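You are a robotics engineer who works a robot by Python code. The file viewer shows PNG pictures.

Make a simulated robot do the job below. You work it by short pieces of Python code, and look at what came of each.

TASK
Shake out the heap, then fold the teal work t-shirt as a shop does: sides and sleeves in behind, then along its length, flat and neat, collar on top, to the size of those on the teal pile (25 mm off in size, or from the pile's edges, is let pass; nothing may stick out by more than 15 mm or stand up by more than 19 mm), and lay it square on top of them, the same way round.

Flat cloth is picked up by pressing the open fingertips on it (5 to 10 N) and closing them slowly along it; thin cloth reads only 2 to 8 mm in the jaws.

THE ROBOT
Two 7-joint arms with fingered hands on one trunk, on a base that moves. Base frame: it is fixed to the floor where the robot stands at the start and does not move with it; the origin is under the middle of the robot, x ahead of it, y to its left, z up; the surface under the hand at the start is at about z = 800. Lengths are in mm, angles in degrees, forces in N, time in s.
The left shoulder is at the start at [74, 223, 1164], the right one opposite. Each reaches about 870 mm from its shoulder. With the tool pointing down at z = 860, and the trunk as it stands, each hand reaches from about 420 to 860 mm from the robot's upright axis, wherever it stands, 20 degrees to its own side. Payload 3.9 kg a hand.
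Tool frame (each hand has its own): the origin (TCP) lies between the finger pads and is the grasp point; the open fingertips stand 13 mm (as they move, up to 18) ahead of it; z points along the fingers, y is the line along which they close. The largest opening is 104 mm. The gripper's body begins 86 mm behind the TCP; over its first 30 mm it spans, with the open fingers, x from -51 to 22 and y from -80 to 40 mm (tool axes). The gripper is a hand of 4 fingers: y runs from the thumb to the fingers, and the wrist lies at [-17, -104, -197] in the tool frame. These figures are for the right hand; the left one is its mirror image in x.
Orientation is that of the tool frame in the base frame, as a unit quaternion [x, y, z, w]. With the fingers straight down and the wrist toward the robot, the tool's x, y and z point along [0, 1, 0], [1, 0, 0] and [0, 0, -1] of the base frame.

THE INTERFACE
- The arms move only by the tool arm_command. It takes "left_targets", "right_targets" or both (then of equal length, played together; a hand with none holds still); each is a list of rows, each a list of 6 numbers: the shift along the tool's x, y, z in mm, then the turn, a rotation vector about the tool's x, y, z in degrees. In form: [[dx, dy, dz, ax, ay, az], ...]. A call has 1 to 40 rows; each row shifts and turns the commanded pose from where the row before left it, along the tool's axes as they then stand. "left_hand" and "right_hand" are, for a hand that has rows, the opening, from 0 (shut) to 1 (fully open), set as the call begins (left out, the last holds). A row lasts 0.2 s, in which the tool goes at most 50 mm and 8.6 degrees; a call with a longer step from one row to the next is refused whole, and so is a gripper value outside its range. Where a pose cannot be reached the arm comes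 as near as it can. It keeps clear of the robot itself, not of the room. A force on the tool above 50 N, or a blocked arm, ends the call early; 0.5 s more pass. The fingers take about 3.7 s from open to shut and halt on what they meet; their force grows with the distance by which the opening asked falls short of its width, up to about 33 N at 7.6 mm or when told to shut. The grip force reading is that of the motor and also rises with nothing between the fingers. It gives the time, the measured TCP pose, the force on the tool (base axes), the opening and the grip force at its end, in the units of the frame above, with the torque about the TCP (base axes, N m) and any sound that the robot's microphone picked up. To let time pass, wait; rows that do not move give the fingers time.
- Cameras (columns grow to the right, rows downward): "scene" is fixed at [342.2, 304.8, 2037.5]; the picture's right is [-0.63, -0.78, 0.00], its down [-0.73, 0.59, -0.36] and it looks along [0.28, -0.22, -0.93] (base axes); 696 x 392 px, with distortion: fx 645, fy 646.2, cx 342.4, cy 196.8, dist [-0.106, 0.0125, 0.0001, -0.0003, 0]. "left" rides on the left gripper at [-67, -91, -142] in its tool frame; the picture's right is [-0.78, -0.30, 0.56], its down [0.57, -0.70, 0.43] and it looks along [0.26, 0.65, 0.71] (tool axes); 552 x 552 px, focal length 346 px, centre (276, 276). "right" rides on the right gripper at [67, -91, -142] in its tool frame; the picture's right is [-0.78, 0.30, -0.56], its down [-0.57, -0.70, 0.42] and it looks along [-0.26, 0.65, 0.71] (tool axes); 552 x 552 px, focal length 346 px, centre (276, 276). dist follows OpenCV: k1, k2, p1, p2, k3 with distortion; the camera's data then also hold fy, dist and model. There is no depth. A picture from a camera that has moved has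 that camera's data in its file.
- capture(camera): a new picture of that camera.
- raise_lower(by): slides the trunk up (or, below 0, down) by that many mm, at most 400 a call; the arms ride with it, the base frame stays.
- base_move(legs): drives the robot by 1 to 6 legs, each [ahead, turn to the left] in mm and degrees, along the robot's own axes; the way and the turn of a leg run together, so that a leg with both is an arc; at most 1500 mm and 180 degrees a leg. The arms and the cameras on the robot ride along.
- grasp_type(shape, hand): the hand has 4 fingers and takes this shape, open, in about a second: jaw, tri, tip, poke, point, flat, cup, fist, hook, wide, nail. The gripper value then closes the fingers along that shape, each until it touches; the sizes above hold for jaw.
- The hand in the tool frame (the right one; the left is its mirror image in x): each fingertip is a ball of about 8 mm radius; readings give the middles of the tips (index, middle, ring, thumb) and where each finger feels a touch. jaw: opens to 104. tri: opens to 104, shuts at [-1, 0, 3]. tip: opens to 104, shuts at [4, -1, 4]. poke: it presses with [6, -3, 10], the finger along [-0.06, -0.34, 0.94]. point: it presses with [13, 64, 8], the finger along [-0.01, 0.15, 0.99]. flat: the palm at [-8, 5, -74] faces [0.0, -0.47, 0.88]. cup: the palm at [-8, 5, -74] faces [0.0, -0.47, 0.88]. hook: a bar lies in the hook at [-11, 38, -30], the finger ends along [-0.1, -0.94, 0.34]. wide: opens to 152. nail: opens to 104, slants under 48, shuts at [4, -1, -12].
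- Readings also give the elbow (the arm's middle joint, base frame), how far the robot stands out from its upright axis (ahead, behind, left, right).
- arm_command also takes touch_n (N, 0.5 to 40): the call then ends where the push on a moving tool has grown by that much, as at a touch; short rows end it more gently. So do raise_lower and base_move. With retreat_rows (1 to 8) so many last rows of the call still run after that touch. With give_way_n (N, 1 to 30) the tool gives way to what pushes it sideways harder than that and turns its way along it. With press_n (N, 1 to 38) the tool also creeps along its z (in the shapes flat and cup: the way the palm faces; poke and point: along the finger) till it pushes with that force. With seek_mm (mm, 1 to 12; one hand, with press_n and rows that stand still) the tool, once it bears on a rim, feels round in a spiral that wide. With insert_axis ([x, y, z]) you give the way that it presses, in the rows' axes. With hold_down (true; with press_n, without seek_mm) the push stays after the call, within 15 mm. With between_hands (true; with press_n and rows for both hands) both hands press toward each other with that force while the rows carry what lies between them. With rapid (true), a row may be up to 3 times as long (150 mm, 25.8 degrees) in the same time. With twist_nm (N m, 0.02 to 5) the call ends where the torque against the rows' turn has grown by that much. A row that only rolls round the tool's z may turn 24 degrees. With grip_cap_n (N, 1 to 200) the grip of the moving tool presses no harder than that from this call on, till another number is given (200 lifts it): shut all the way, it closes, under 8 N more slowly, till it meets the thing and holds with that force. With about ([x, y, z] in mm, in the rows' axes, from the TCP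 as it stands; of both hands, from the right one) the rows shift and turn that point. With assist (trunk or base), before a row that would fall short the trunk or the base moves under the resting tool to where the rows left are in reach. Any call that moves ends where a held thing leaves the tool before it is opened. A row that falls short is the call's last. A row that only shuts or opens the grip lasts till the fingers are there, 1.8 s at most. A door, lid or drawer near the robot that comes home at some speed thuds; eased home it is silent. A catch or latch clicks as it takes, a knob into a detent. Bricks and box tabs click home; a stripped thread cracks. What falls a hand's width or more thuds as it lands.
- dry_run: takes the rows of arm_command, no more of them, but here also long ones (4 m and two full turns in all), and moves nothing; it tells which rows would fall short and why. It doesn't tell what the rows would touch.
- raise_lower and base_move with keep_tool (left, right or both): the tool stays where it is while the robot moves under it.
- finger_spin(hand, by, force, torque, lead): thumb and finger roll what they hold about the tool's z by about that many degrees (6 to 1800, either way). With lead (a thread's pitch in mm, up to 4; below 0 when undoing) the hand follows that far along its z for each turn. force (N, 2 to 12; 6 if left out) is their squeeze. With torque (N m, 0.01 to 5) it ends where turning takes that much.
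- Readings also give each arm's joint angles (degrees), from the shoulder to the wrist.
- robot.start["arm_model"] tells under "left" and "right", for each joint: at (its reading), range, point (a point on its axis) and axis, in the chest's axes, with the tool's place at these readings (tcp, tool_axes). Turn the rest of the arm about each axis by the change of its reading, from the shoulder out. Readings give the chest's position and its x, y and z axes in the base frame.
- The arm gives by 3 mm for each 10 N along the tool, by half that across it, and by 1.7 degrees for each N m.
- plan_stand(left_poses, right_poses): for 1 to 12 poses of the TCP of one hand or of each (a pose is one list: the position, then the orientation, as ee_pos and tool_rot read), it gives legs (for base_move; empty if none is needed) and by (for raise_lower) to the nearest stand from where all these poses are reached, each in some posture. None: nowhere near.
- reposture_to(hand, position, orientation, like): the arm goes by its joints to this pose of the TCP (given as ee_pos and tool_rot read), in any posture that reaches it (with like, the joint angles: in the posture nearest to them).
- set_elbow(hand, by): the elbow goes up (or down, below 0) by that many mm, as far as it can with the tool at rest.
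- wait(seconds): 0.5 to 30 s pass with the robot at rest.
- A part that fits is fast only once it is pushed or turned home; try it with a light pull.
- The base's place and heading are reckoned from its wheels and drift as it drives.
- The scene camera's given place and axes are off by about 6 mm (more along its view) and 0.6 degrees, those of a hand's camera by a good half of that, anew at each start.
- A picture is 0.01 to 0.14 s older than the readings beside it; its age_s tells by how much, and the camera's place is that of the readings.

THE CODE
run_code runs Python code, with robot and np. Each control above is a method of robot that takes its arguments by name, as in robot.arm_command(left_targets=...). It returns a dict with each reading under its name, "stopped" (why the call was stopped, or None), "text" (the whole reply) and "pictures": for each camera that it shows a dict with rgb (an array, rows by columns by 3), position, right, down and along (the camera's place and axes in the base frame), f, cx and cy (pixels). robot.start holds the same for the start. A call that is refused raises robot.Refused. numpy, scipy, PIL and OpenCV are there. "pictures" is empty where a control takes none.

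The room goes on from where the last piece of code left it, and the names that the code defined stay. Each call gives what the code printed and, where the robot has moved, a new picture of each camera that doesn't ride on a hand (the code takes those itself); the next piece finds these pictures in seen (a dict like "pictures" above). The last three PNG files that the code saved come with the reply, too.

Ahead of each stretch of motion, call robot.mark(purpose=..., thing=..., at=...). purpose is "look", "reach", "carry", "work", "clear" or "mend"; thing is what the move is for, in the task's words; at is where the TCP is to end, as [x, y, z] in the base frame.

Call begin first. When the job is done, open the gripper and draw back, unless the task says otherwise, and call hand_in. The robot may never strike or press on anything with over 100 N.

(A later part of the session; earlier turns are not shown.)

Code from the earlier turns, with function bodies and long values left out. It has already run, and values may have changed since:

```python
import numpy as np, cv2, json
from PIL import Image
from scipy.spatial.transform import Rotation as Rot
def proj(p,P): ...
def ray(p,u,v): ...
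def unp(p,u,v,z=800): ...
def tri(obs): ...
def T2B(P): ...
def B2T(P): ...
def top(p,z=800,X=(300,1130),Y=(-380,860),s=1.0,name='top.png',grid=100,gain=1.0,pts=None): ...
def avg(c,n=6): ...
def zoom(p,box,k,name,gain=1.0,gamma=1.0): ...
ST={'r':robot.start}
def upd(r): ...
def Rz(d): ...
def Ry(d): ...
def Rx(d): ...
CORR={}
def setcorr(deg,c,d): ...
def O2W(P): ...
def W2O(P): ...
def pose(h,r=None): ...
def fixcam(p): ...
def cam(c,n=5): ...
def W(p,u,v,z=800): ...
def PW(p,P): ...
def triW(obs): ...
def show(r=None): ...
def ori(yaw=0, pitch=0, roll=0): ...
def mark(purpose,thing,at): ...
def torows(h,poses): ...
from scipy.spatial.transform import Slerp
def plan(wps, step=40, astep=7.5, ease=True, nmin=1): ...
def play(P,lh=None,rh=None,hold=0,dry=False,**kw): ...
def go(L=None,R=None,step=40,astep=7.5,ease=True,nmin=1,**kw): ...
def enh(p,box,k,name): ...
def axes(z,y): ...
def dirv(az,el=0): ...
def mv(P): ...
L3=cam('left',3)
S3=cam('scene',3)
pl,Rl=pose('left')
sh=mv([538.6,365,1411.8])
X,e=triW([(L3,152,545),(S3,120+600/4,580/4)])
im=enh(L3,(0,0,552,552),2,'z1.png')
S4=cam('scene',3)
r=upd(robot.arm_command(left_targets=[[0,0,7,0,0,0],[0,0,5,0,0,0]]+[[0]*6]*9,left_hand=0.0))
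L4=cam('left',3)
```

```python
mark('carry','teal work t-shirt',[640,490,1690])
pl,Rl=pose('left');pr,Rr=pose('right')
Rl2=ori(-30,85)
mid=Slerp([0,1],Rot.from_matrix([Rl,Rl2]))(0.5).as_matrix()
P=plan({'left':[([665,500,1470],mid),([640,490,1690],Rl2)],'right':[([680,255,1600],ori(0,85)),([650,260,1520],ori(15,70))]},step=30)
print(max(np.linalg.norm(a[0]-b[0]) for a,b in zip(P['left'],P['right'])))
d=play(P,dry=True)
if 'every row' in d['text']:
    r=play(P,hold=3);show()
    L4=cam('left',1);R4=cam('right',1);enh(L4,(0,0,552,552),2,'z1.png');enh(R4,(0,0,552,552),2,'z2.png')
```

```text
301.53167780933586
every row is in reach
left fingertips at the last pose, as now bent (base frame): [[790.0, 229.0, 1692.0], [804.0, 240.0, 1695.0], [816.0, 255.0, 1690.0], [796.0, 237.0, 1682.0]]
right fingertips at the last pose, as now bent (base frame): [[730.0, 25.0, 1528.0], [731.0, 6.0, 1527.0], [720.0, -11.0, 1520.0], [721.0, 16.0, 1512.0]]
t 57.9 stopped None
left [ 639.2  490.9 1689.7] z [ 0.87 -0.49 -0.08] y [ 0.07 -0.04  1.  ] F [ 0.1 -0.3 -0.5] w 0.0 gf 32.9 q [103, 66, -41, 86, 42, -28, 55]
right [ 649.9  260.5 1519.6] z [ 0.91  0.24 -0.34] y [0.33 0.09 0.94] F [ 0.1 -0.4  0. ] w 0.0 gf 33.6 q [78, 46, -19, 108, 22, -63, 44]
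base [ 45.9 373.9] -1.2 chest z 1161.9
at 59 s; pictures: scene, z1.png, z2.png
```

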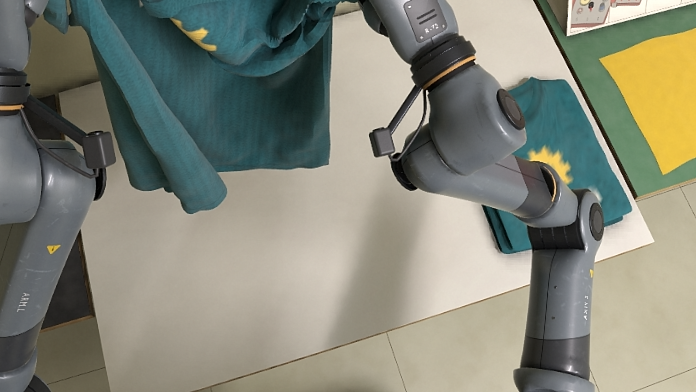

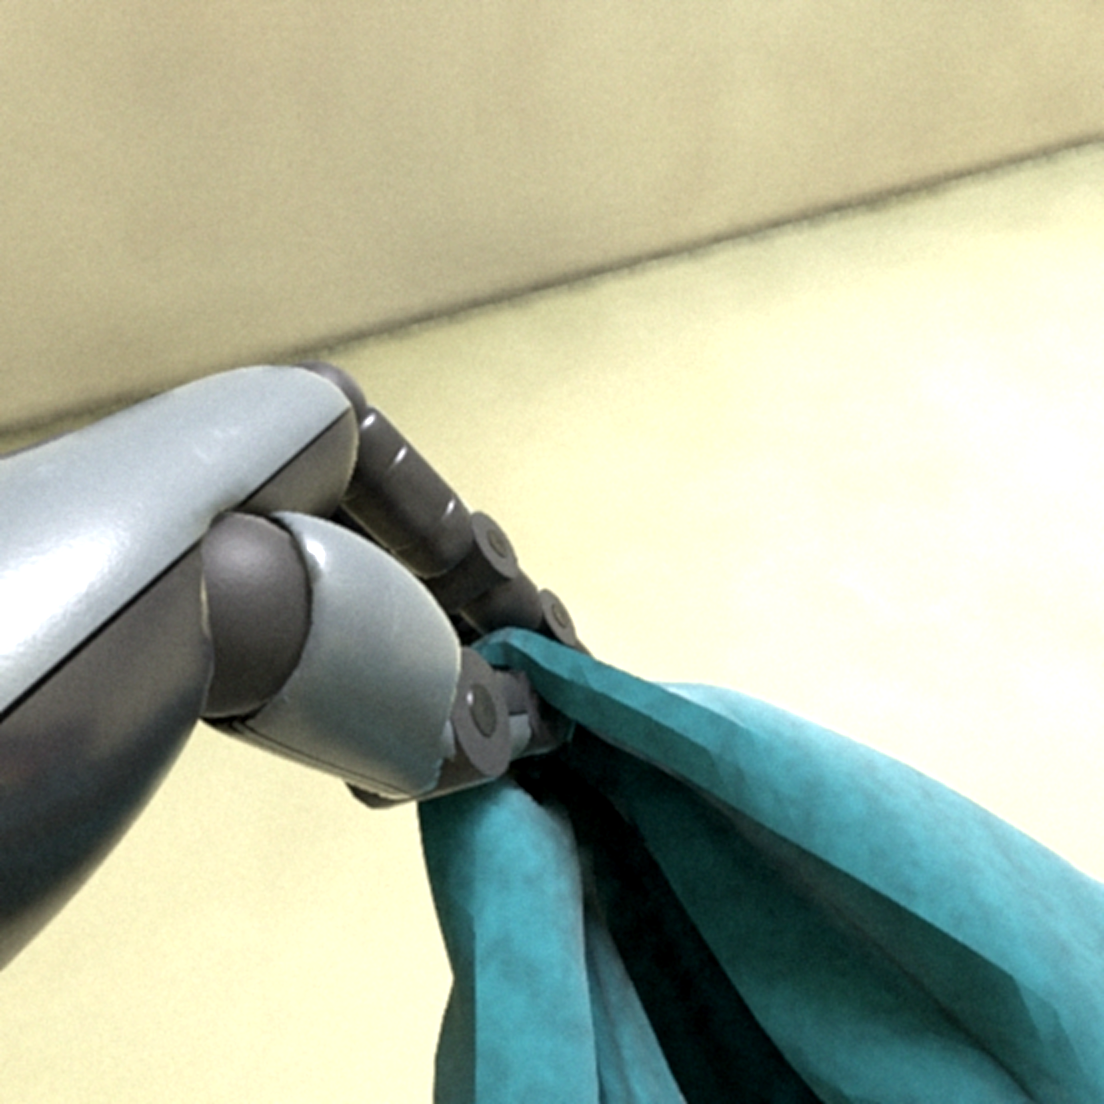

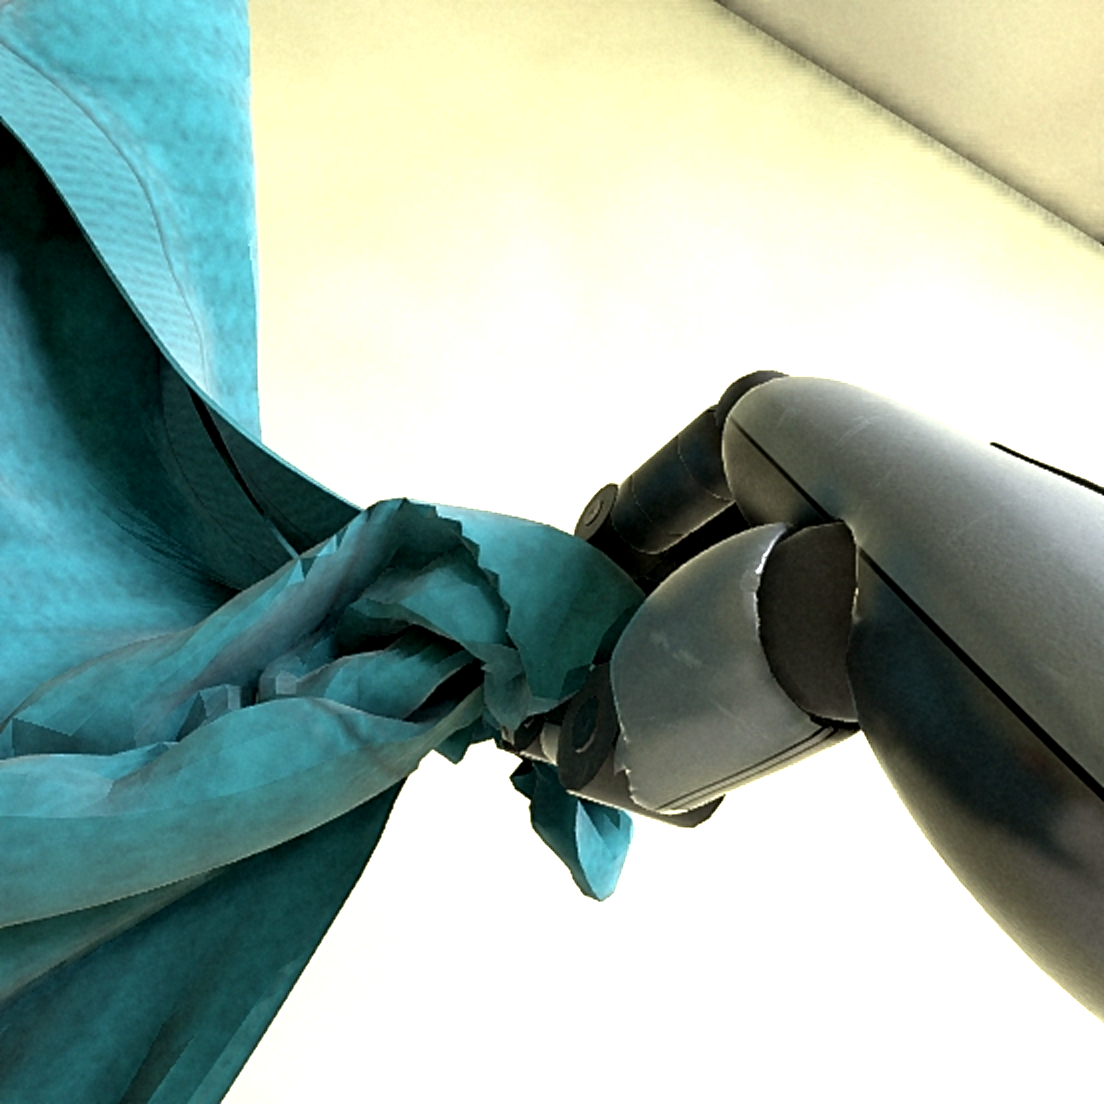

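```python
mark('clear','teal work t-shirt',[610,170,1450])
r=go(R=[([650,265,1500],ori(20,50))],rh=0.6,hold=6,step=20)
r=go(R=[([600,170,1450],ori(35,50))],step=35);show()
R4=cam('right',1);enh(R4,(0,0,552,552),2,'z2.png');
```

```text
t 62.4 stopped None
left [ 639.2  491.1 1689.7] z [ 0.87 -0.49 -0.08] y [ 0.07 -0.04  1.  ] F [ 0.6 -0.2 -1.1] w 0.0 gf 33.1 q [103, 66, -41, 86, 42, -28, 55]
right [ 599.8  169.6 1450.5] z [ 0.62  0.44 -0.65] y [0.53 0.37 0.76] F [ 0.3 -0.7  0.8] w 62.4 gf 0.1 q [66, 54, 7, 110, 72, -77, 17]
base [ 45.9 373.9] -1.2 chest z 1161.9
at 63 s; pictures: scene, z2.png
```

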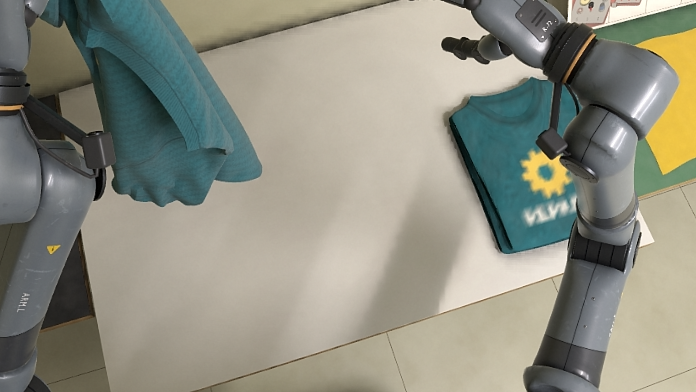

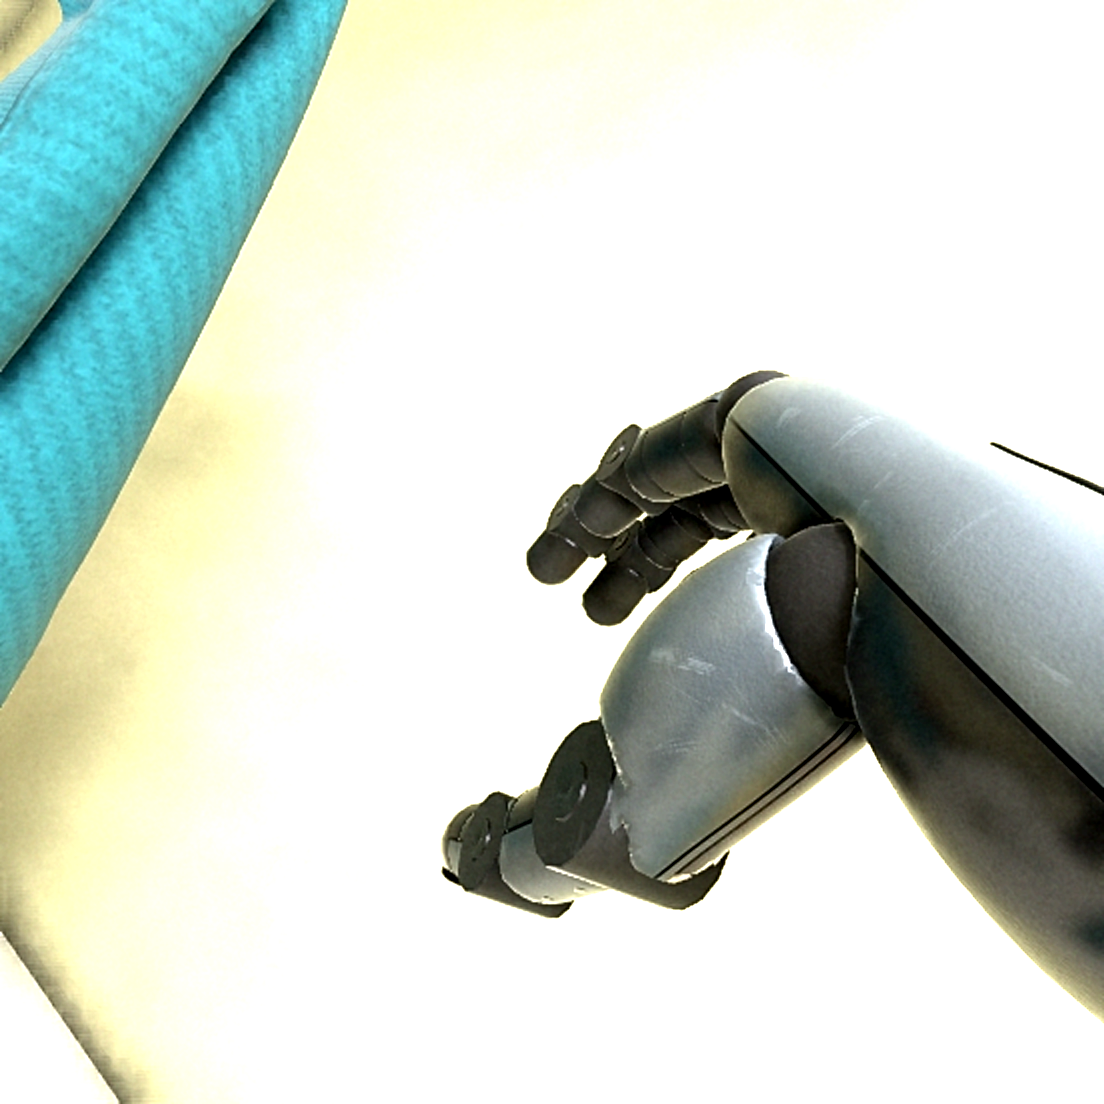

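```python
mark('reach','teal work t-shirt (hem corner)',[600,480,1050])
P=plan({'right':[([560,260,1080],ori(55,45))]},step=42)
d=play(P,dry=True)
if 'every row' in d['text']:
    r=play(P);r=upd(robot.wait(seconds=1.5));show()
    R4=cam('right',1);S4=cam('scene',1);enh(R4,(0,0,552,552),2,'z1.png');enh(S4,(40,0,300,240),4,'z2.png')
```

```text
every row is in reach
right fingertips at the last pose, as now bent (base frame): [[657.0, 75.0, 1104.0], [669.0, 57.0, 1104.0], [679.0, 38.0, 1106.0], [615.0, 35.0, 1049.0]]
t 67.4 stopped None
left [ 639.2  491.  1689.7] z [ 0.87 -0.49 -0.08] y [ 0.07 -0.04  1.  ] F [-0.2 -0.4 -0.8] w 0.0 gf 32.8 q [103, 66, -41, 87, 42, -28, 55]
right [ 560.1  260.2 1079.5] z [ 0.4   0.58 -0.71] y [0.41 0.58 0.71] F [ 0.3 -0.7  0.6] w 62.4 gf 0.1 q [9, 32, 3, 137, 75, -58, -17]
base [ 45.9 373.9] -1.2 chest z 1163.2
at 68 s; pictures: scene, z1.png, z2.png
```

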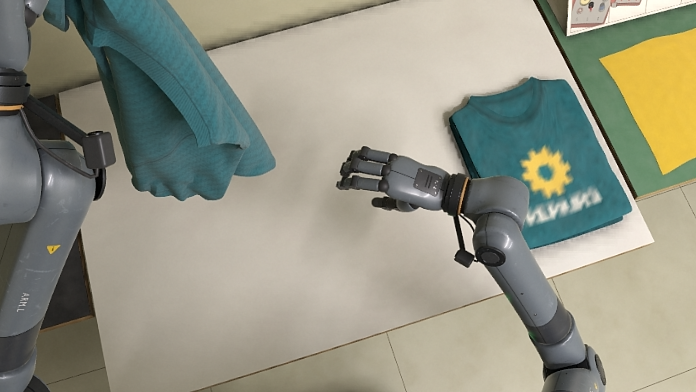

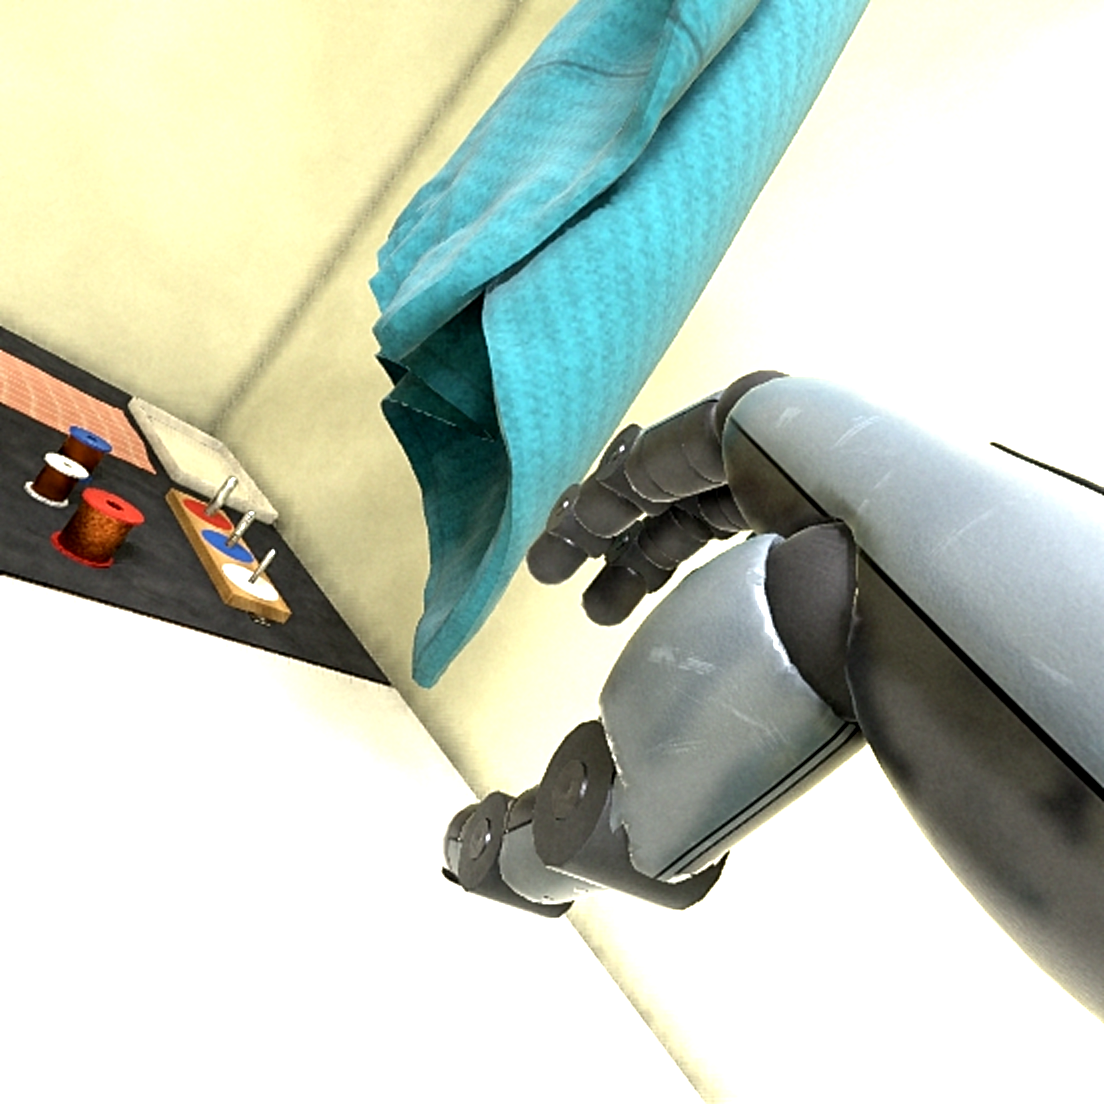

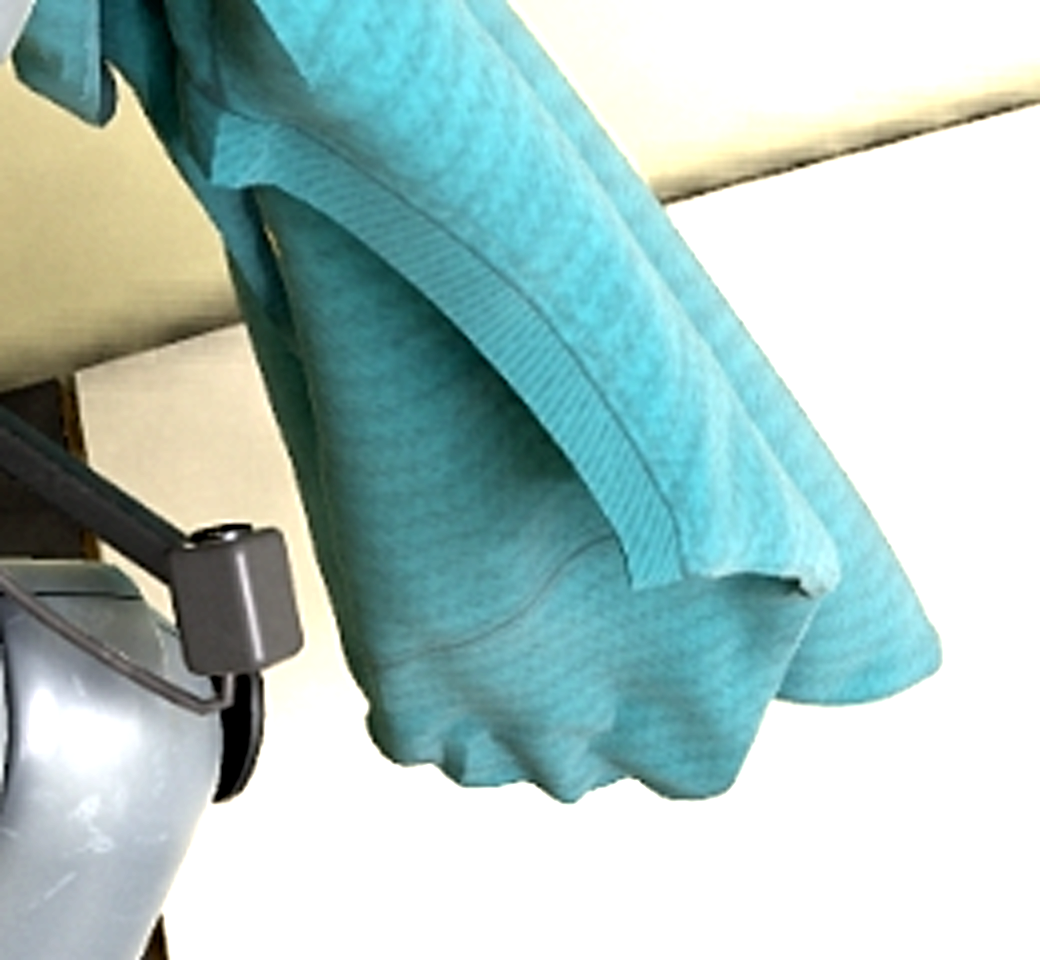

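```python
R4=cam('right',4);S4=cam('scene',4)
im=R4['rgb'][90:360,160:320];im=cv2.resize(im,None,fx=5,fy=5,interpolation=cv2.INTER_CUBIC)
Image.fromarray(np.clip(255*(im/255.*1.2)**0.55,0,255).astype(np.uint8)).save('z1.png')
print(B2T(R4['position']))
print('low',triW([(R4,213,343),(S4,275,165)]))
print('sleeve',triW([(R4,190,170),(S4,218,199)]))
for uv in [(243,145),(246,220),(213,343),(190,203)]:
    for z in (900,950,1000,1050,1100,1150,1200):
        P=W(R4,*uv,z)
        if 300<P[1]<750: print(uv,P.round(),PW(S4,P).round())
for uv in [(243,145),(246,220),(190,203),(213,343)]:
    d=B2T(ray(R4,*uv));c=B2T(R4['position'])
    print(uv,[(c+d*t).round().tolist() for t in (400,450,500,550)])
```

```text
[ 410.88814612  163.90313729 1117.4       ]
low (array([ 670.6,  386.4, 1010.6]), [array([3.5, 1. ]), array([-0.8,  2. ])])
sleeve (array([ 591.3,  483.3, 1133.4]), [array([-1.1, -0.4]), array([ 0.2, -0.7])])
(243, 145) [ 508.  309. 1150.] [346. 212.]
(243, 145) [ 656.  530. 1200.] [168. 151.]
(213, 343) [929. 616. 900.] [136. 109.]
(213, 343) [810. 512. 950.] [194. 134.]
(213, 343) [ 691.  408. 1000.] [260. 163.]
(213, 343) [ 571.  304. 1050.] [336. 196.]
(190, 203) [ 757.  707. 1100.] [ 66. 154.]
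(243, 145) [[629.0, 491.0, 1191.0], [657.0, 532.0, 1200.0], [684.0, 572.0, 1209.0], [711.0, 613.0, 1219.0]]
(246, 220) [[674.0, 465.0, 1129.0], [707.0, 503.0, 1131.0], [739.0, 541.0, 1132.0], [772.0, 578.0, 1133.0]]
(190, 203) [[626.0, 501.0, 1107.0], [652.0, 543.0, 1105.0], [679.0, 586.0, 1104.0], [706.0, 628.0, 1103.0]]
(213, 343) [[698.0, 415.0, 997.0], [734.0, 446.0, 982.0], [770.0, 478.0, 967.0], [806.0, 509.0, 952.0]]
at 68 s; pictures: z1.png
```

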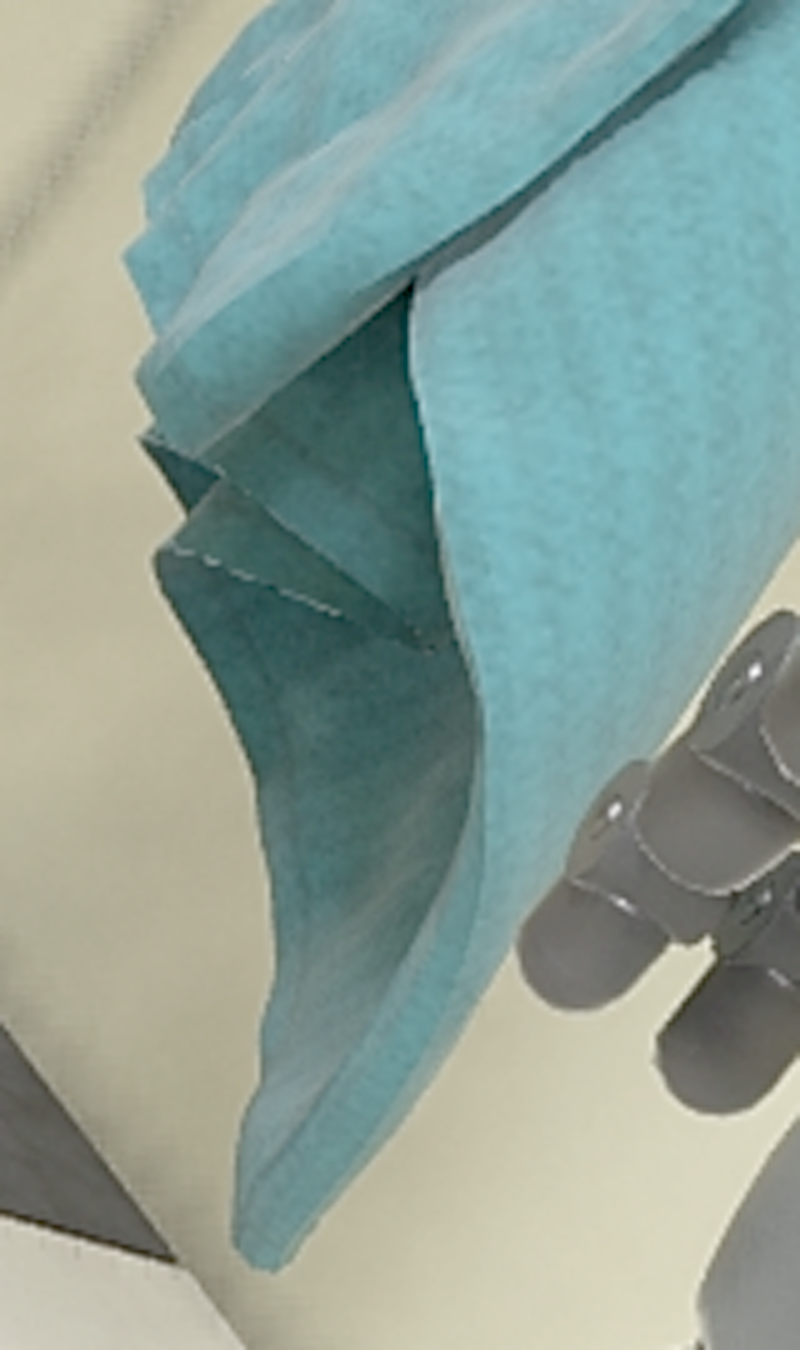

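```python
for tcp,yaw,pit in [([520,470,1670],-150,80),([520,470,1670],-165,85),([480,450,1670],-175,85),([540,480,1680],-140,80)]:
    P=plan({'left':[([580,480,1685],ori(-85,85)),(tcp,ori(yaw,pit))]},step=30)
    print(tcp,yaw,pit);d=play(P,dry=True)
```

```text
[520, 470, 1670] -150 80
left hand would fall short: row 12, 13, 14, 15, 16, 17 (row 12: the arm is stretched; short by 7.0 mm and 7.0 degrees; the last pose is in reach with the trunk moved by 250.0 mm; with assist the robot looks for a place from which the rows are in reach)
left fingertips at the last pose, as now bent (base frame): [[669.0, 266.0, 1671.0], [669.0, 248.0, 1676.0], [677.0, 231.0, 1670.0], [674.0, 255.0, 1664.0]]
[520, 470, 1670] -165 85
left hand would fall short: row 12, 13, 14, 15, 16, 17, 18, 19 (row 12: the arm is stretched; short by 6.0 mm and 7.0 degrees; the last pose is in reach with the trunk moved by 150.0 mm; with assist the robot looks for a place from which the rows are in reach)
left fingertips at the last pose, as now bent (base frame): [[670.0, 268.0, 1671.0], [666.0, 250.0, 1677.0], [670.0, 232.0, 1670.0], [672.0, 255.0, 1664.0]]
[480, 450, 1670] -175 85
left hand would fall short: row 12, 13, 14, 15, 16, 17, 18, 19, 20, 21 (row 12: the arm is stretched; short by 7.0 mm and 6.0 degrees; the last pose is in reach with the trunk moved by 200.0 mm; with assist the robot looks for a place from which the rows are in reach)
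left fingertips at the last pose, as now bent (base frame): [[627.0, 264.0, 1671.0], [620.0, 247.0, 1677.0], [620.0, 229.0, 1670.0], [626.0, 252.0, 1664.0]]
[540, 480, 1680] -140 80
left hand would fall short: row 11, 12, 13, 14, 15, 16 (row 11: the arm is stretched; short by 5.0 mm and 6.0 degrees; the last pose is in reach with the trunk moved by 150.0 mm; with assist the robot looks for a place from which the rows are in reach)
left fingertips at the last pose, as now bent (base frame): [[690.0, 268.0, 1680.0], [693.0, 250.0, 1686.0], [704.0, 235.0, 1680.0], [697.0, 257.0, 1674.0]]
at 68 s; pictures: scene
```

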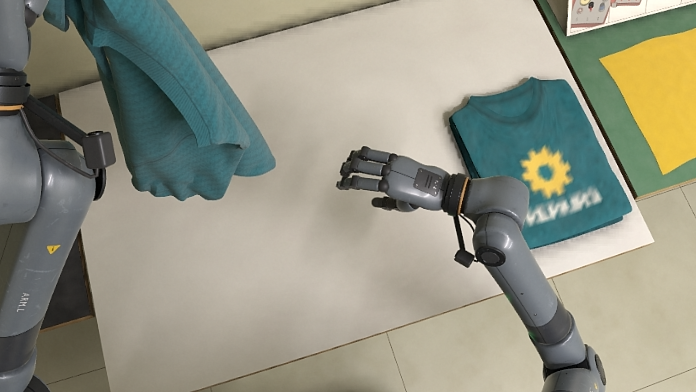

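```python
from scipy.optimize import least_squares
AM={h:{k:np.array(v,float) for k,v in robot.start['arm_model'][h].items()} for h in('left','right')}
def rodr(a,t):
    K=np.array([[0,-a[2],a[1]],[a[2],0,-a[0]],[-a[1],a[0],0]]);return np.eye(3)+np.sin(t)*K+(1-np.cos(t))*K@K
def fk(h,q):
    m=AM[h];R=np.eye(3);t=np.zeros(3);pts=[];ax=[]
    for i in range(7):
        a=m['axis'][i]/np.linalg.norm(m['axis'][i]);p=m['point'][i]
        pts.append(R@p+t);ax.append(R@a)
        Ri=rodr(a,np.radians(q[i]-m['at'][i]));t=R@(p-Ri@p)+t;R=R@Ri
    return R@m['tcp']+t,R@m['tool_axes'].T,np.array(pts),np.array(ax)
def basenow():
    b=ST['r']['robot x, y, heading'];p=O2W([b[0],b[1],0])
    return (p[0],p[1],b[2]+21.4+np.degrees(np.arctan2(CORR['R'][1,0],CORR['R'][0,0])),ST['r']['chest position'][2])
def ik(h,p,R,base=None,q0=None,margin=3):
    base=base or basenow();B=Rz(base[2]);o=np.array([base[0],base[1],base[3]])
    pc=B.T@(np.asarray(p,float)-o);Rc=B.T@R
    q=np.array(ST['r'][h+'_joint angles'] if q0 is None else q0,float)
    lo,hi=AM[h]['range'][:,0]+margin,AM[h]['range'][:,1]-margin;q=np.clip(q,lo,hi)
    for it in range(80):
        x,Q,pts,ax=fk(h,q)
        e=np.r_[pc-x,200*Rot.from_matrix(Rc@Q.T).as_rotvec()]
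        if np.linalg.norm(e)<0.3: break
        J=np.r_[np.cross(ax,x-pts).T,200*ax.T];free=np.ones(7,bool)
        for k in range(4):
            Jf=J*free;dq=np.degrees(Jf.T@np.linalg.solve(Jf@Jf.T+400*np.eye(6),e))
            bad=((q<=lo+1e-6)&(dq<0))|((q>=hi-1e-6)&(dq>0))
            if not bad.any(): break
            free&=~bad
        dq*=min(1,12/max(1e-9,np.abs(dq).max()));q=np.clip(q+dq,lo,hi)
    return q,np.linalg.norm(e),pts@B.T+o
def follow(h,wps,base=None,q0=None,start=None,n=6,verbose=True):
    p,R=start or pose(h);q=q0;worst=0
    for P_,R_ in wps:
        sl=Slerp([0,1],Rot.from_matrix([R,R_]));w=0
        for s in np.linspace(0,1,n+1)[1:]:
            q,e,pts=ik(h,p+(np.array(P_)-p)*s,sl(s).as_matrix(),base,q);w=max(w,e)
        p,R=np.array(P_,float),R_;worst=max(worst,w)
        if verbose: print(h,np.round(p),'err %.0f/%.0f'%(w,e),q.round().astype(int),'elb',pts[3].round(),'wr',pts[5].round())
    return q,worst
for h in('left','right'):
    x,Q,pts,ax=fk(h,ST['r'][h+'_joint angles']);b=basenow();print(Rz(b[2])@x+[b[0],b[1],b[3]],pose(h)[0])
b=basenow()
for dz in (0,100,200):
  for tcp,yaw,pit in [([500,450,1620],-150,90),([480,420,1620],-170,90),([520,420,1620],-140,90)]:
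    print(dz,yaw);follow('left',[([560,450,1640],ori(-85,88)),(tcp,ori(yaw,pit))],base=(b[0],b[1],b[2],b[3]+dz))
```

```text
[ 637.86941135  493.38658658 1690.05753075] [ 639.21415461  491.00172159 1689.7       ]
[ 559.3218136   261.71999515 1079.8433051 ] [ 560.1284085   260.17376669 1079.5       ]
0 -150
left [ 560.  450. 1640.] err 0/0 [ 87  50  -4  79 133 -41 -21] elb [ 390.  725. 1243.] wr [ 559.  651. 1542.]
left [ 500.  450. 1620.] err 0/0 [106  24  15  31 157 -91 -20] elb [ 408.  590. 1301.] wr [ 678.  534. 1515.]
0 -170
left [ 560.  450. 1640.] err 0/0 [ 87  50  -4  79 133 -41 -21] elb [ 390.  725. 1243.] wr [ 559.  651. 1542.]
left [ 480.  420. 1620.] err 1/1 [ 120    9   78   20  107 -107   -8] elb [ 385.  523. 1332.] wr [ 675.  438. 1514.]
0 -140
left [ 560.  450. 1640.] err 0/0 [ 87  50  -4  79 133 -41 -21] elb [ 390.  725. 1243.] wr [ 559.  651. 1542.]
left [ 520.  420. 1620.] err 0/0 [107  24  13  29 152 -88 -26] elb [ 405.  589. 1307.] wr [ 681.  534. 1515.]
100 -150
left [ 560.  450. 1640.] err 0/0 [ 83  77 -50  97  43  37  83] elb [ 314.  813. 1350.] wr [ 559.  651. 1542.]
left [ 500.  450. 1620.] err 0/0 [ 95  46 -60  65  45  92 117] elb [ 406.  685. 1354.] wr [ 679.  534. 1516.]
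100 -170
left [ 560.  450. 1640.] err 0/0 [ 83  77 -50  97  43  37  83] elb [ 314.  813. 1350.] wr [ 559.  651. 1542.]
left [ 480.  420. 1620.] err 0/0 [ 99  34 -61  59  50 101 125] elb [ 420.  620. 1359.] wr [ 677.  438. 1516.]
100 -140
left [ 560.  450. 1640.] err 0/0 [ 83  77 -50  97  43  37  83] elb [ 314.  813. 1350.] wr [ 559.  651. 1542.]
left [ 520.  420. 1620.] err 0/0 [ 95  46 -62  64  43  86 111] elb [ 406.  683. 1356.] wr [ 681.  534. 1515.]
200 -150
left [ 560.  450. 1640.] err 0/0 [ 56  68 -29 104  26  35  83] elb [ 319.  819. 1351.] wr [ 559.  651. 1542.]
left [ 500.  450. 1620.] err 0/0 [ 77  44 -49  75  31  91 113] elb [ 408.  703. 1371.] wr [ 679.  534. 1516.]
200 -170
left [ 560.  450. 1640.] err 0/0 [ 56  68 -29 104  26  35  83] elb [ 319.  819. 1351.] wr [ 559.  651. 1542.]
left [ 480.  420. 1620.] err 0/0 [ 82  33 -52  70  35 100 121] elb [ 427.  642. 1378.] wr [ 677.  438. 1516.]
200 -140
left [ 560.  450. 1640.] err 0/0 [ 56  68 -29 104  26  35  83] elb [ 319.  819. 1351.] wr [ 559.  651. 1542.]
left [ 520.  420. 1620.] err 0/0 [ 77  44 -50  73  29  85 107] elb [ 409.  701. 1373.] wr [ 681.  534. 1515.]
at 68 s; pictures: none, as the robot has not moved
```

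```python
mark('reach','teal work t-shirt (hem corner)',[600,430,1150])
r=upd(robot.raise_lower(by=130));show()
P=plan({'left':[([580,470,1740],ori(-85,88)),([525,445,1700],ori(-150,88))],'right':[([620,200,1170],ori(75,48)),([660,190,1130],ori(90,50))]},step=25,astep=6)
d=play(P,dry=True)
if 'every row' in d['text']:
    r=play(P);r=upd(robot.wait(seconds=2.5));show()
    R5=cam('right',2);S5=cam('scene',2);zoom(R5,(0,0,552,552),2,'z1.png',1.2,0.6);enh(S5,(120,40,400,300),4,'z2.png')
```

```text
t 69.8 stopped None
left [ 639.1  491.6 1818.4] z [ 0.86 -0.5  -0.08] y [ 0.08 -0.04  1.  ] F [-0.1 -0.2 -0.6] w 0.0 gf 33.2 q [103, 66, -41, 87, 41, -28, 55]
right [ 559.9  261.1 1209.2] z [ 0.4   0.58 -0.71] y [0.41 0.58 0.71] F [-0.2 -0.5  0.6] w 62.4 gf 0.0 q [9, 32, 3, 137, 74, -58, -17]
base [ 45.9 373.9] -1.2 chest z 1292.3
every row is in reach
left fingertips at the last pose, as now bent (base frame): [[664.0, 241.0, 1702.0], [665.0, 223.0, 1708.0], [673.0, 206.0, 1701.0], [668.0, 229.0, 1695.0]]
right fingertips at the last pose, as now bent (base frame): [[706.0, -23.0, 1158.0], [726.0, -30.0, 1158.0], [746.0, -40.0, 1160.0], [698.0, -75.0, 1098.0]]
t 77.9 stopped None
left [ 524.8  444.1 1700.8] z [-0.87 -0.5  -0.04] y [-0.03 -0.02  1.  ] F [-0.2 -0.7 -1.3] w 0.0 gf 33.2 q [104, 19, 29, 29, 143, -100, -19]
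right [ 660.5  189.7 1131.4] z [ 0.    0.77 -0.64] y [-0.01  0.64  0.77] F [-0.1 -0.1  0.4] w 62.4 gf 0.0 q [42, 30, 7, 66, 113, -98, -69]
base [ 45.9 373.9] -1.2 chest z 1293.0
at 78 s; pictures: scene, z1.png, z2.png
```

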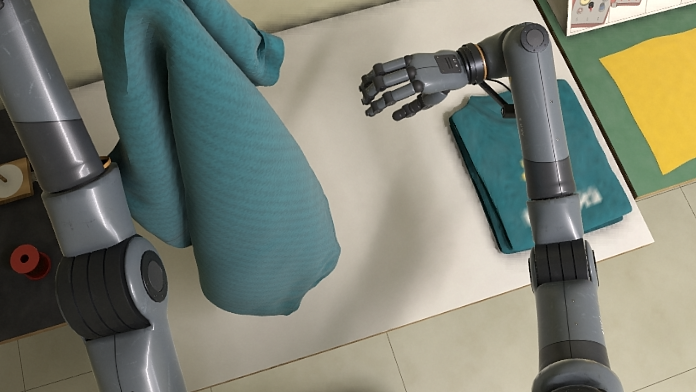

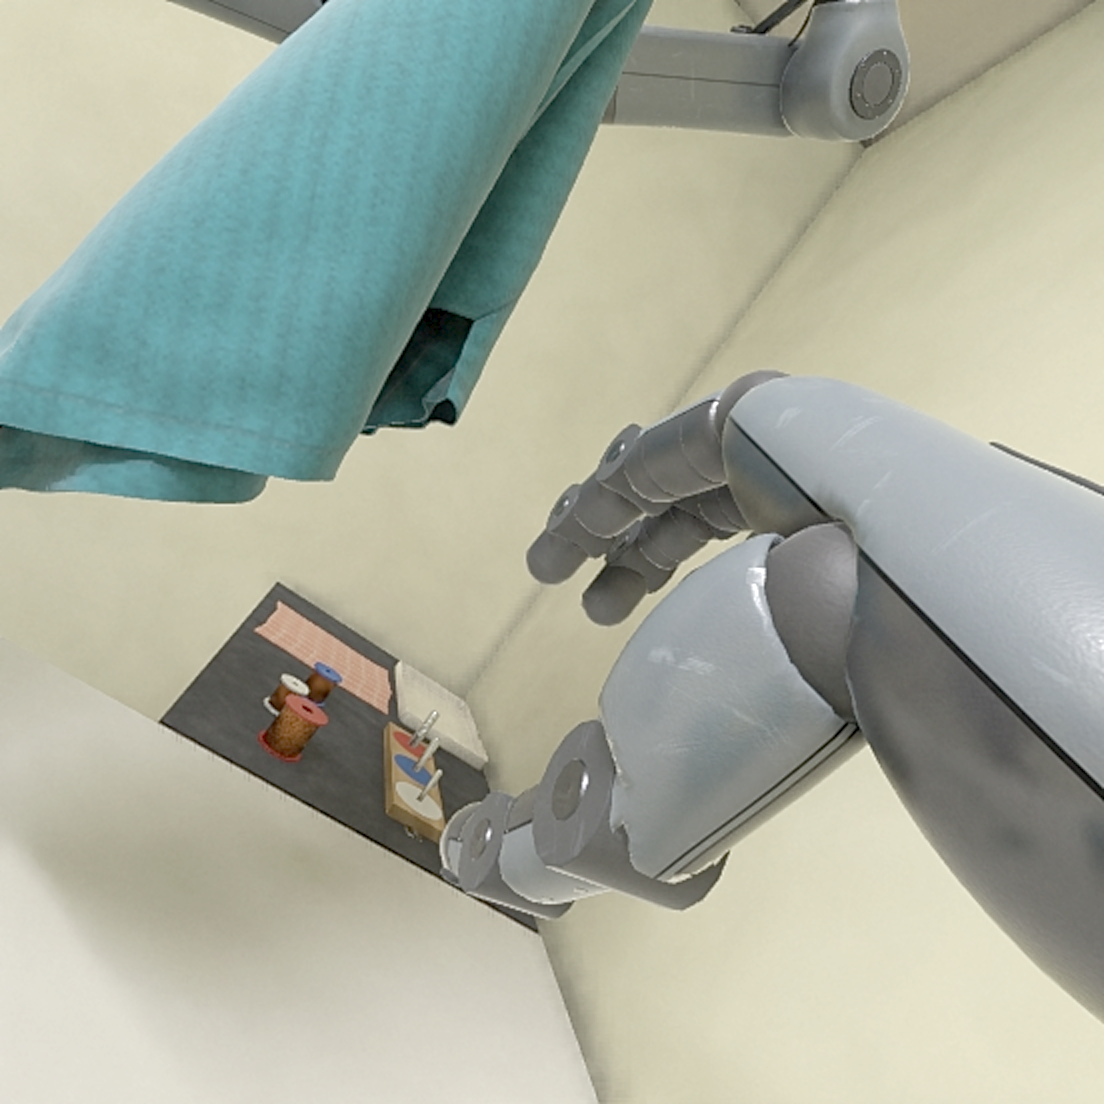

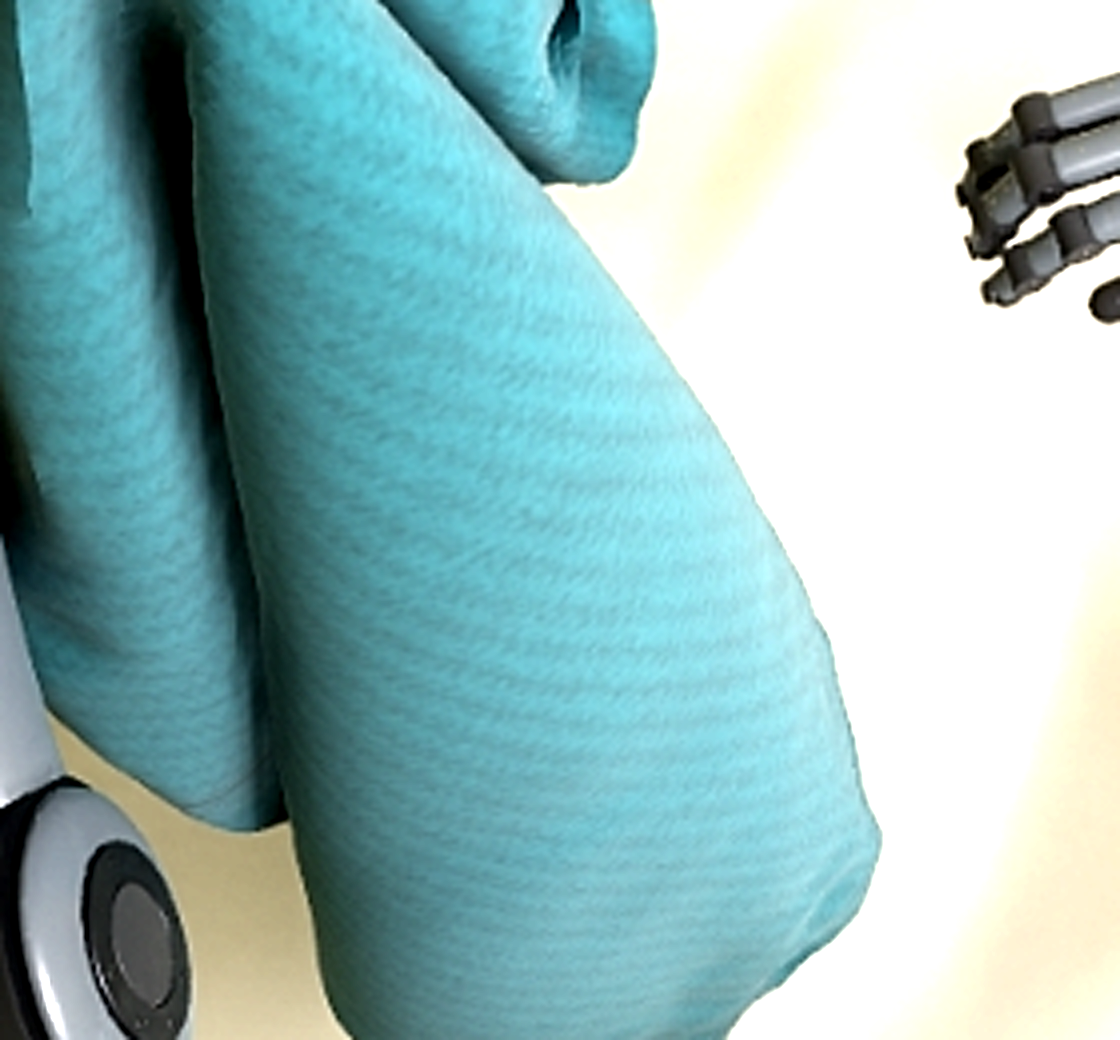

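```python
R5=cam('right',5);S5=cam('scene',5)
zoom(R5,(0,100,280,290),5,'z1.png',1.5,0.7);enh(S5,(180,180,370,330),6,'z2.png');zoom(R5,(180,0,340,220),5,'z3.png',1.5,0.7)
print(B2T(R5['position']))
for uv in [(166,239),(0,212),(133,243),(228,208)]:
    d=B2T(ray(R5,*uv));c=B2T(R5['position'])
    print(uv,[((c+d*t).round().tolist(),PW(S5,c+d*t).round().tolist()) for t in (250,300,350,400,450,500)])
```

```text
[ 593.79725847   22.0074833  1153.1       ]
(166, 239) [([583.0, 271.0, 1139.0], [354.0, 162.0]), ([581.0, 321.0, 1137.0], [323.0, 173.0]), ([579.0, 371.0, 1134.0], [292.0, 184.0]), ([577.0, 421.0, 1131.0], [261.0, 195.0]), ([575.0, 471.0, 1128.0], [229.0, 207.0]), ([573.0, 521.0, 1126.0], [198.0, 218.0])]
(0, 212) [([505.0, 249.0, 1099.0], [383.0, 213.0]), ([487.0, 295.0, 1089.0], [358.0, 234.0]), ([469.0, 340.0, 1078.0], [333.0, 256.0]), ([452.0, 386.0, 1067.0], [309.0, 277.0]), ([434.0, 431.0, 1056.0], [284.0, 298.0]), ([416.0, 477.0, 1046.0], [259.0, 319.0])]
(133, 243) [([568.0, 269.0, 1125.0], [358.0, 174.0]), ([563.0, 318.0, 1119.0], [328.0, 188.0]), ([558.0, 368.0, 1113.0], [299.0, 201.0]), ([553.0, 417.0, 1108.0], [269.0, 214.0]), ([548.0, 467.0, 1102.0], [239.0, 228.0]), ([543.0, 516.0, 1096.0], [209.0, 241.0])]
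(228, 208) [([604.0, 270.0, 1182.0], [351.0, 138.0]), ([606.0, 320.0, 1188.0], [318.0, 144.0]), ([608.0, 369.0, 1194.0], [284.0, 150.0]), ([611.0, 419.0, 1200.0], [250.0, 157.0]), ([613.0, 469.0, 1206.0], [216.0, 164.0]), ([615.0, 518.0, 1212.0], [180.0, 171.0])]
at 78 s; pictures: z1.png, z2.png, z3.png
```

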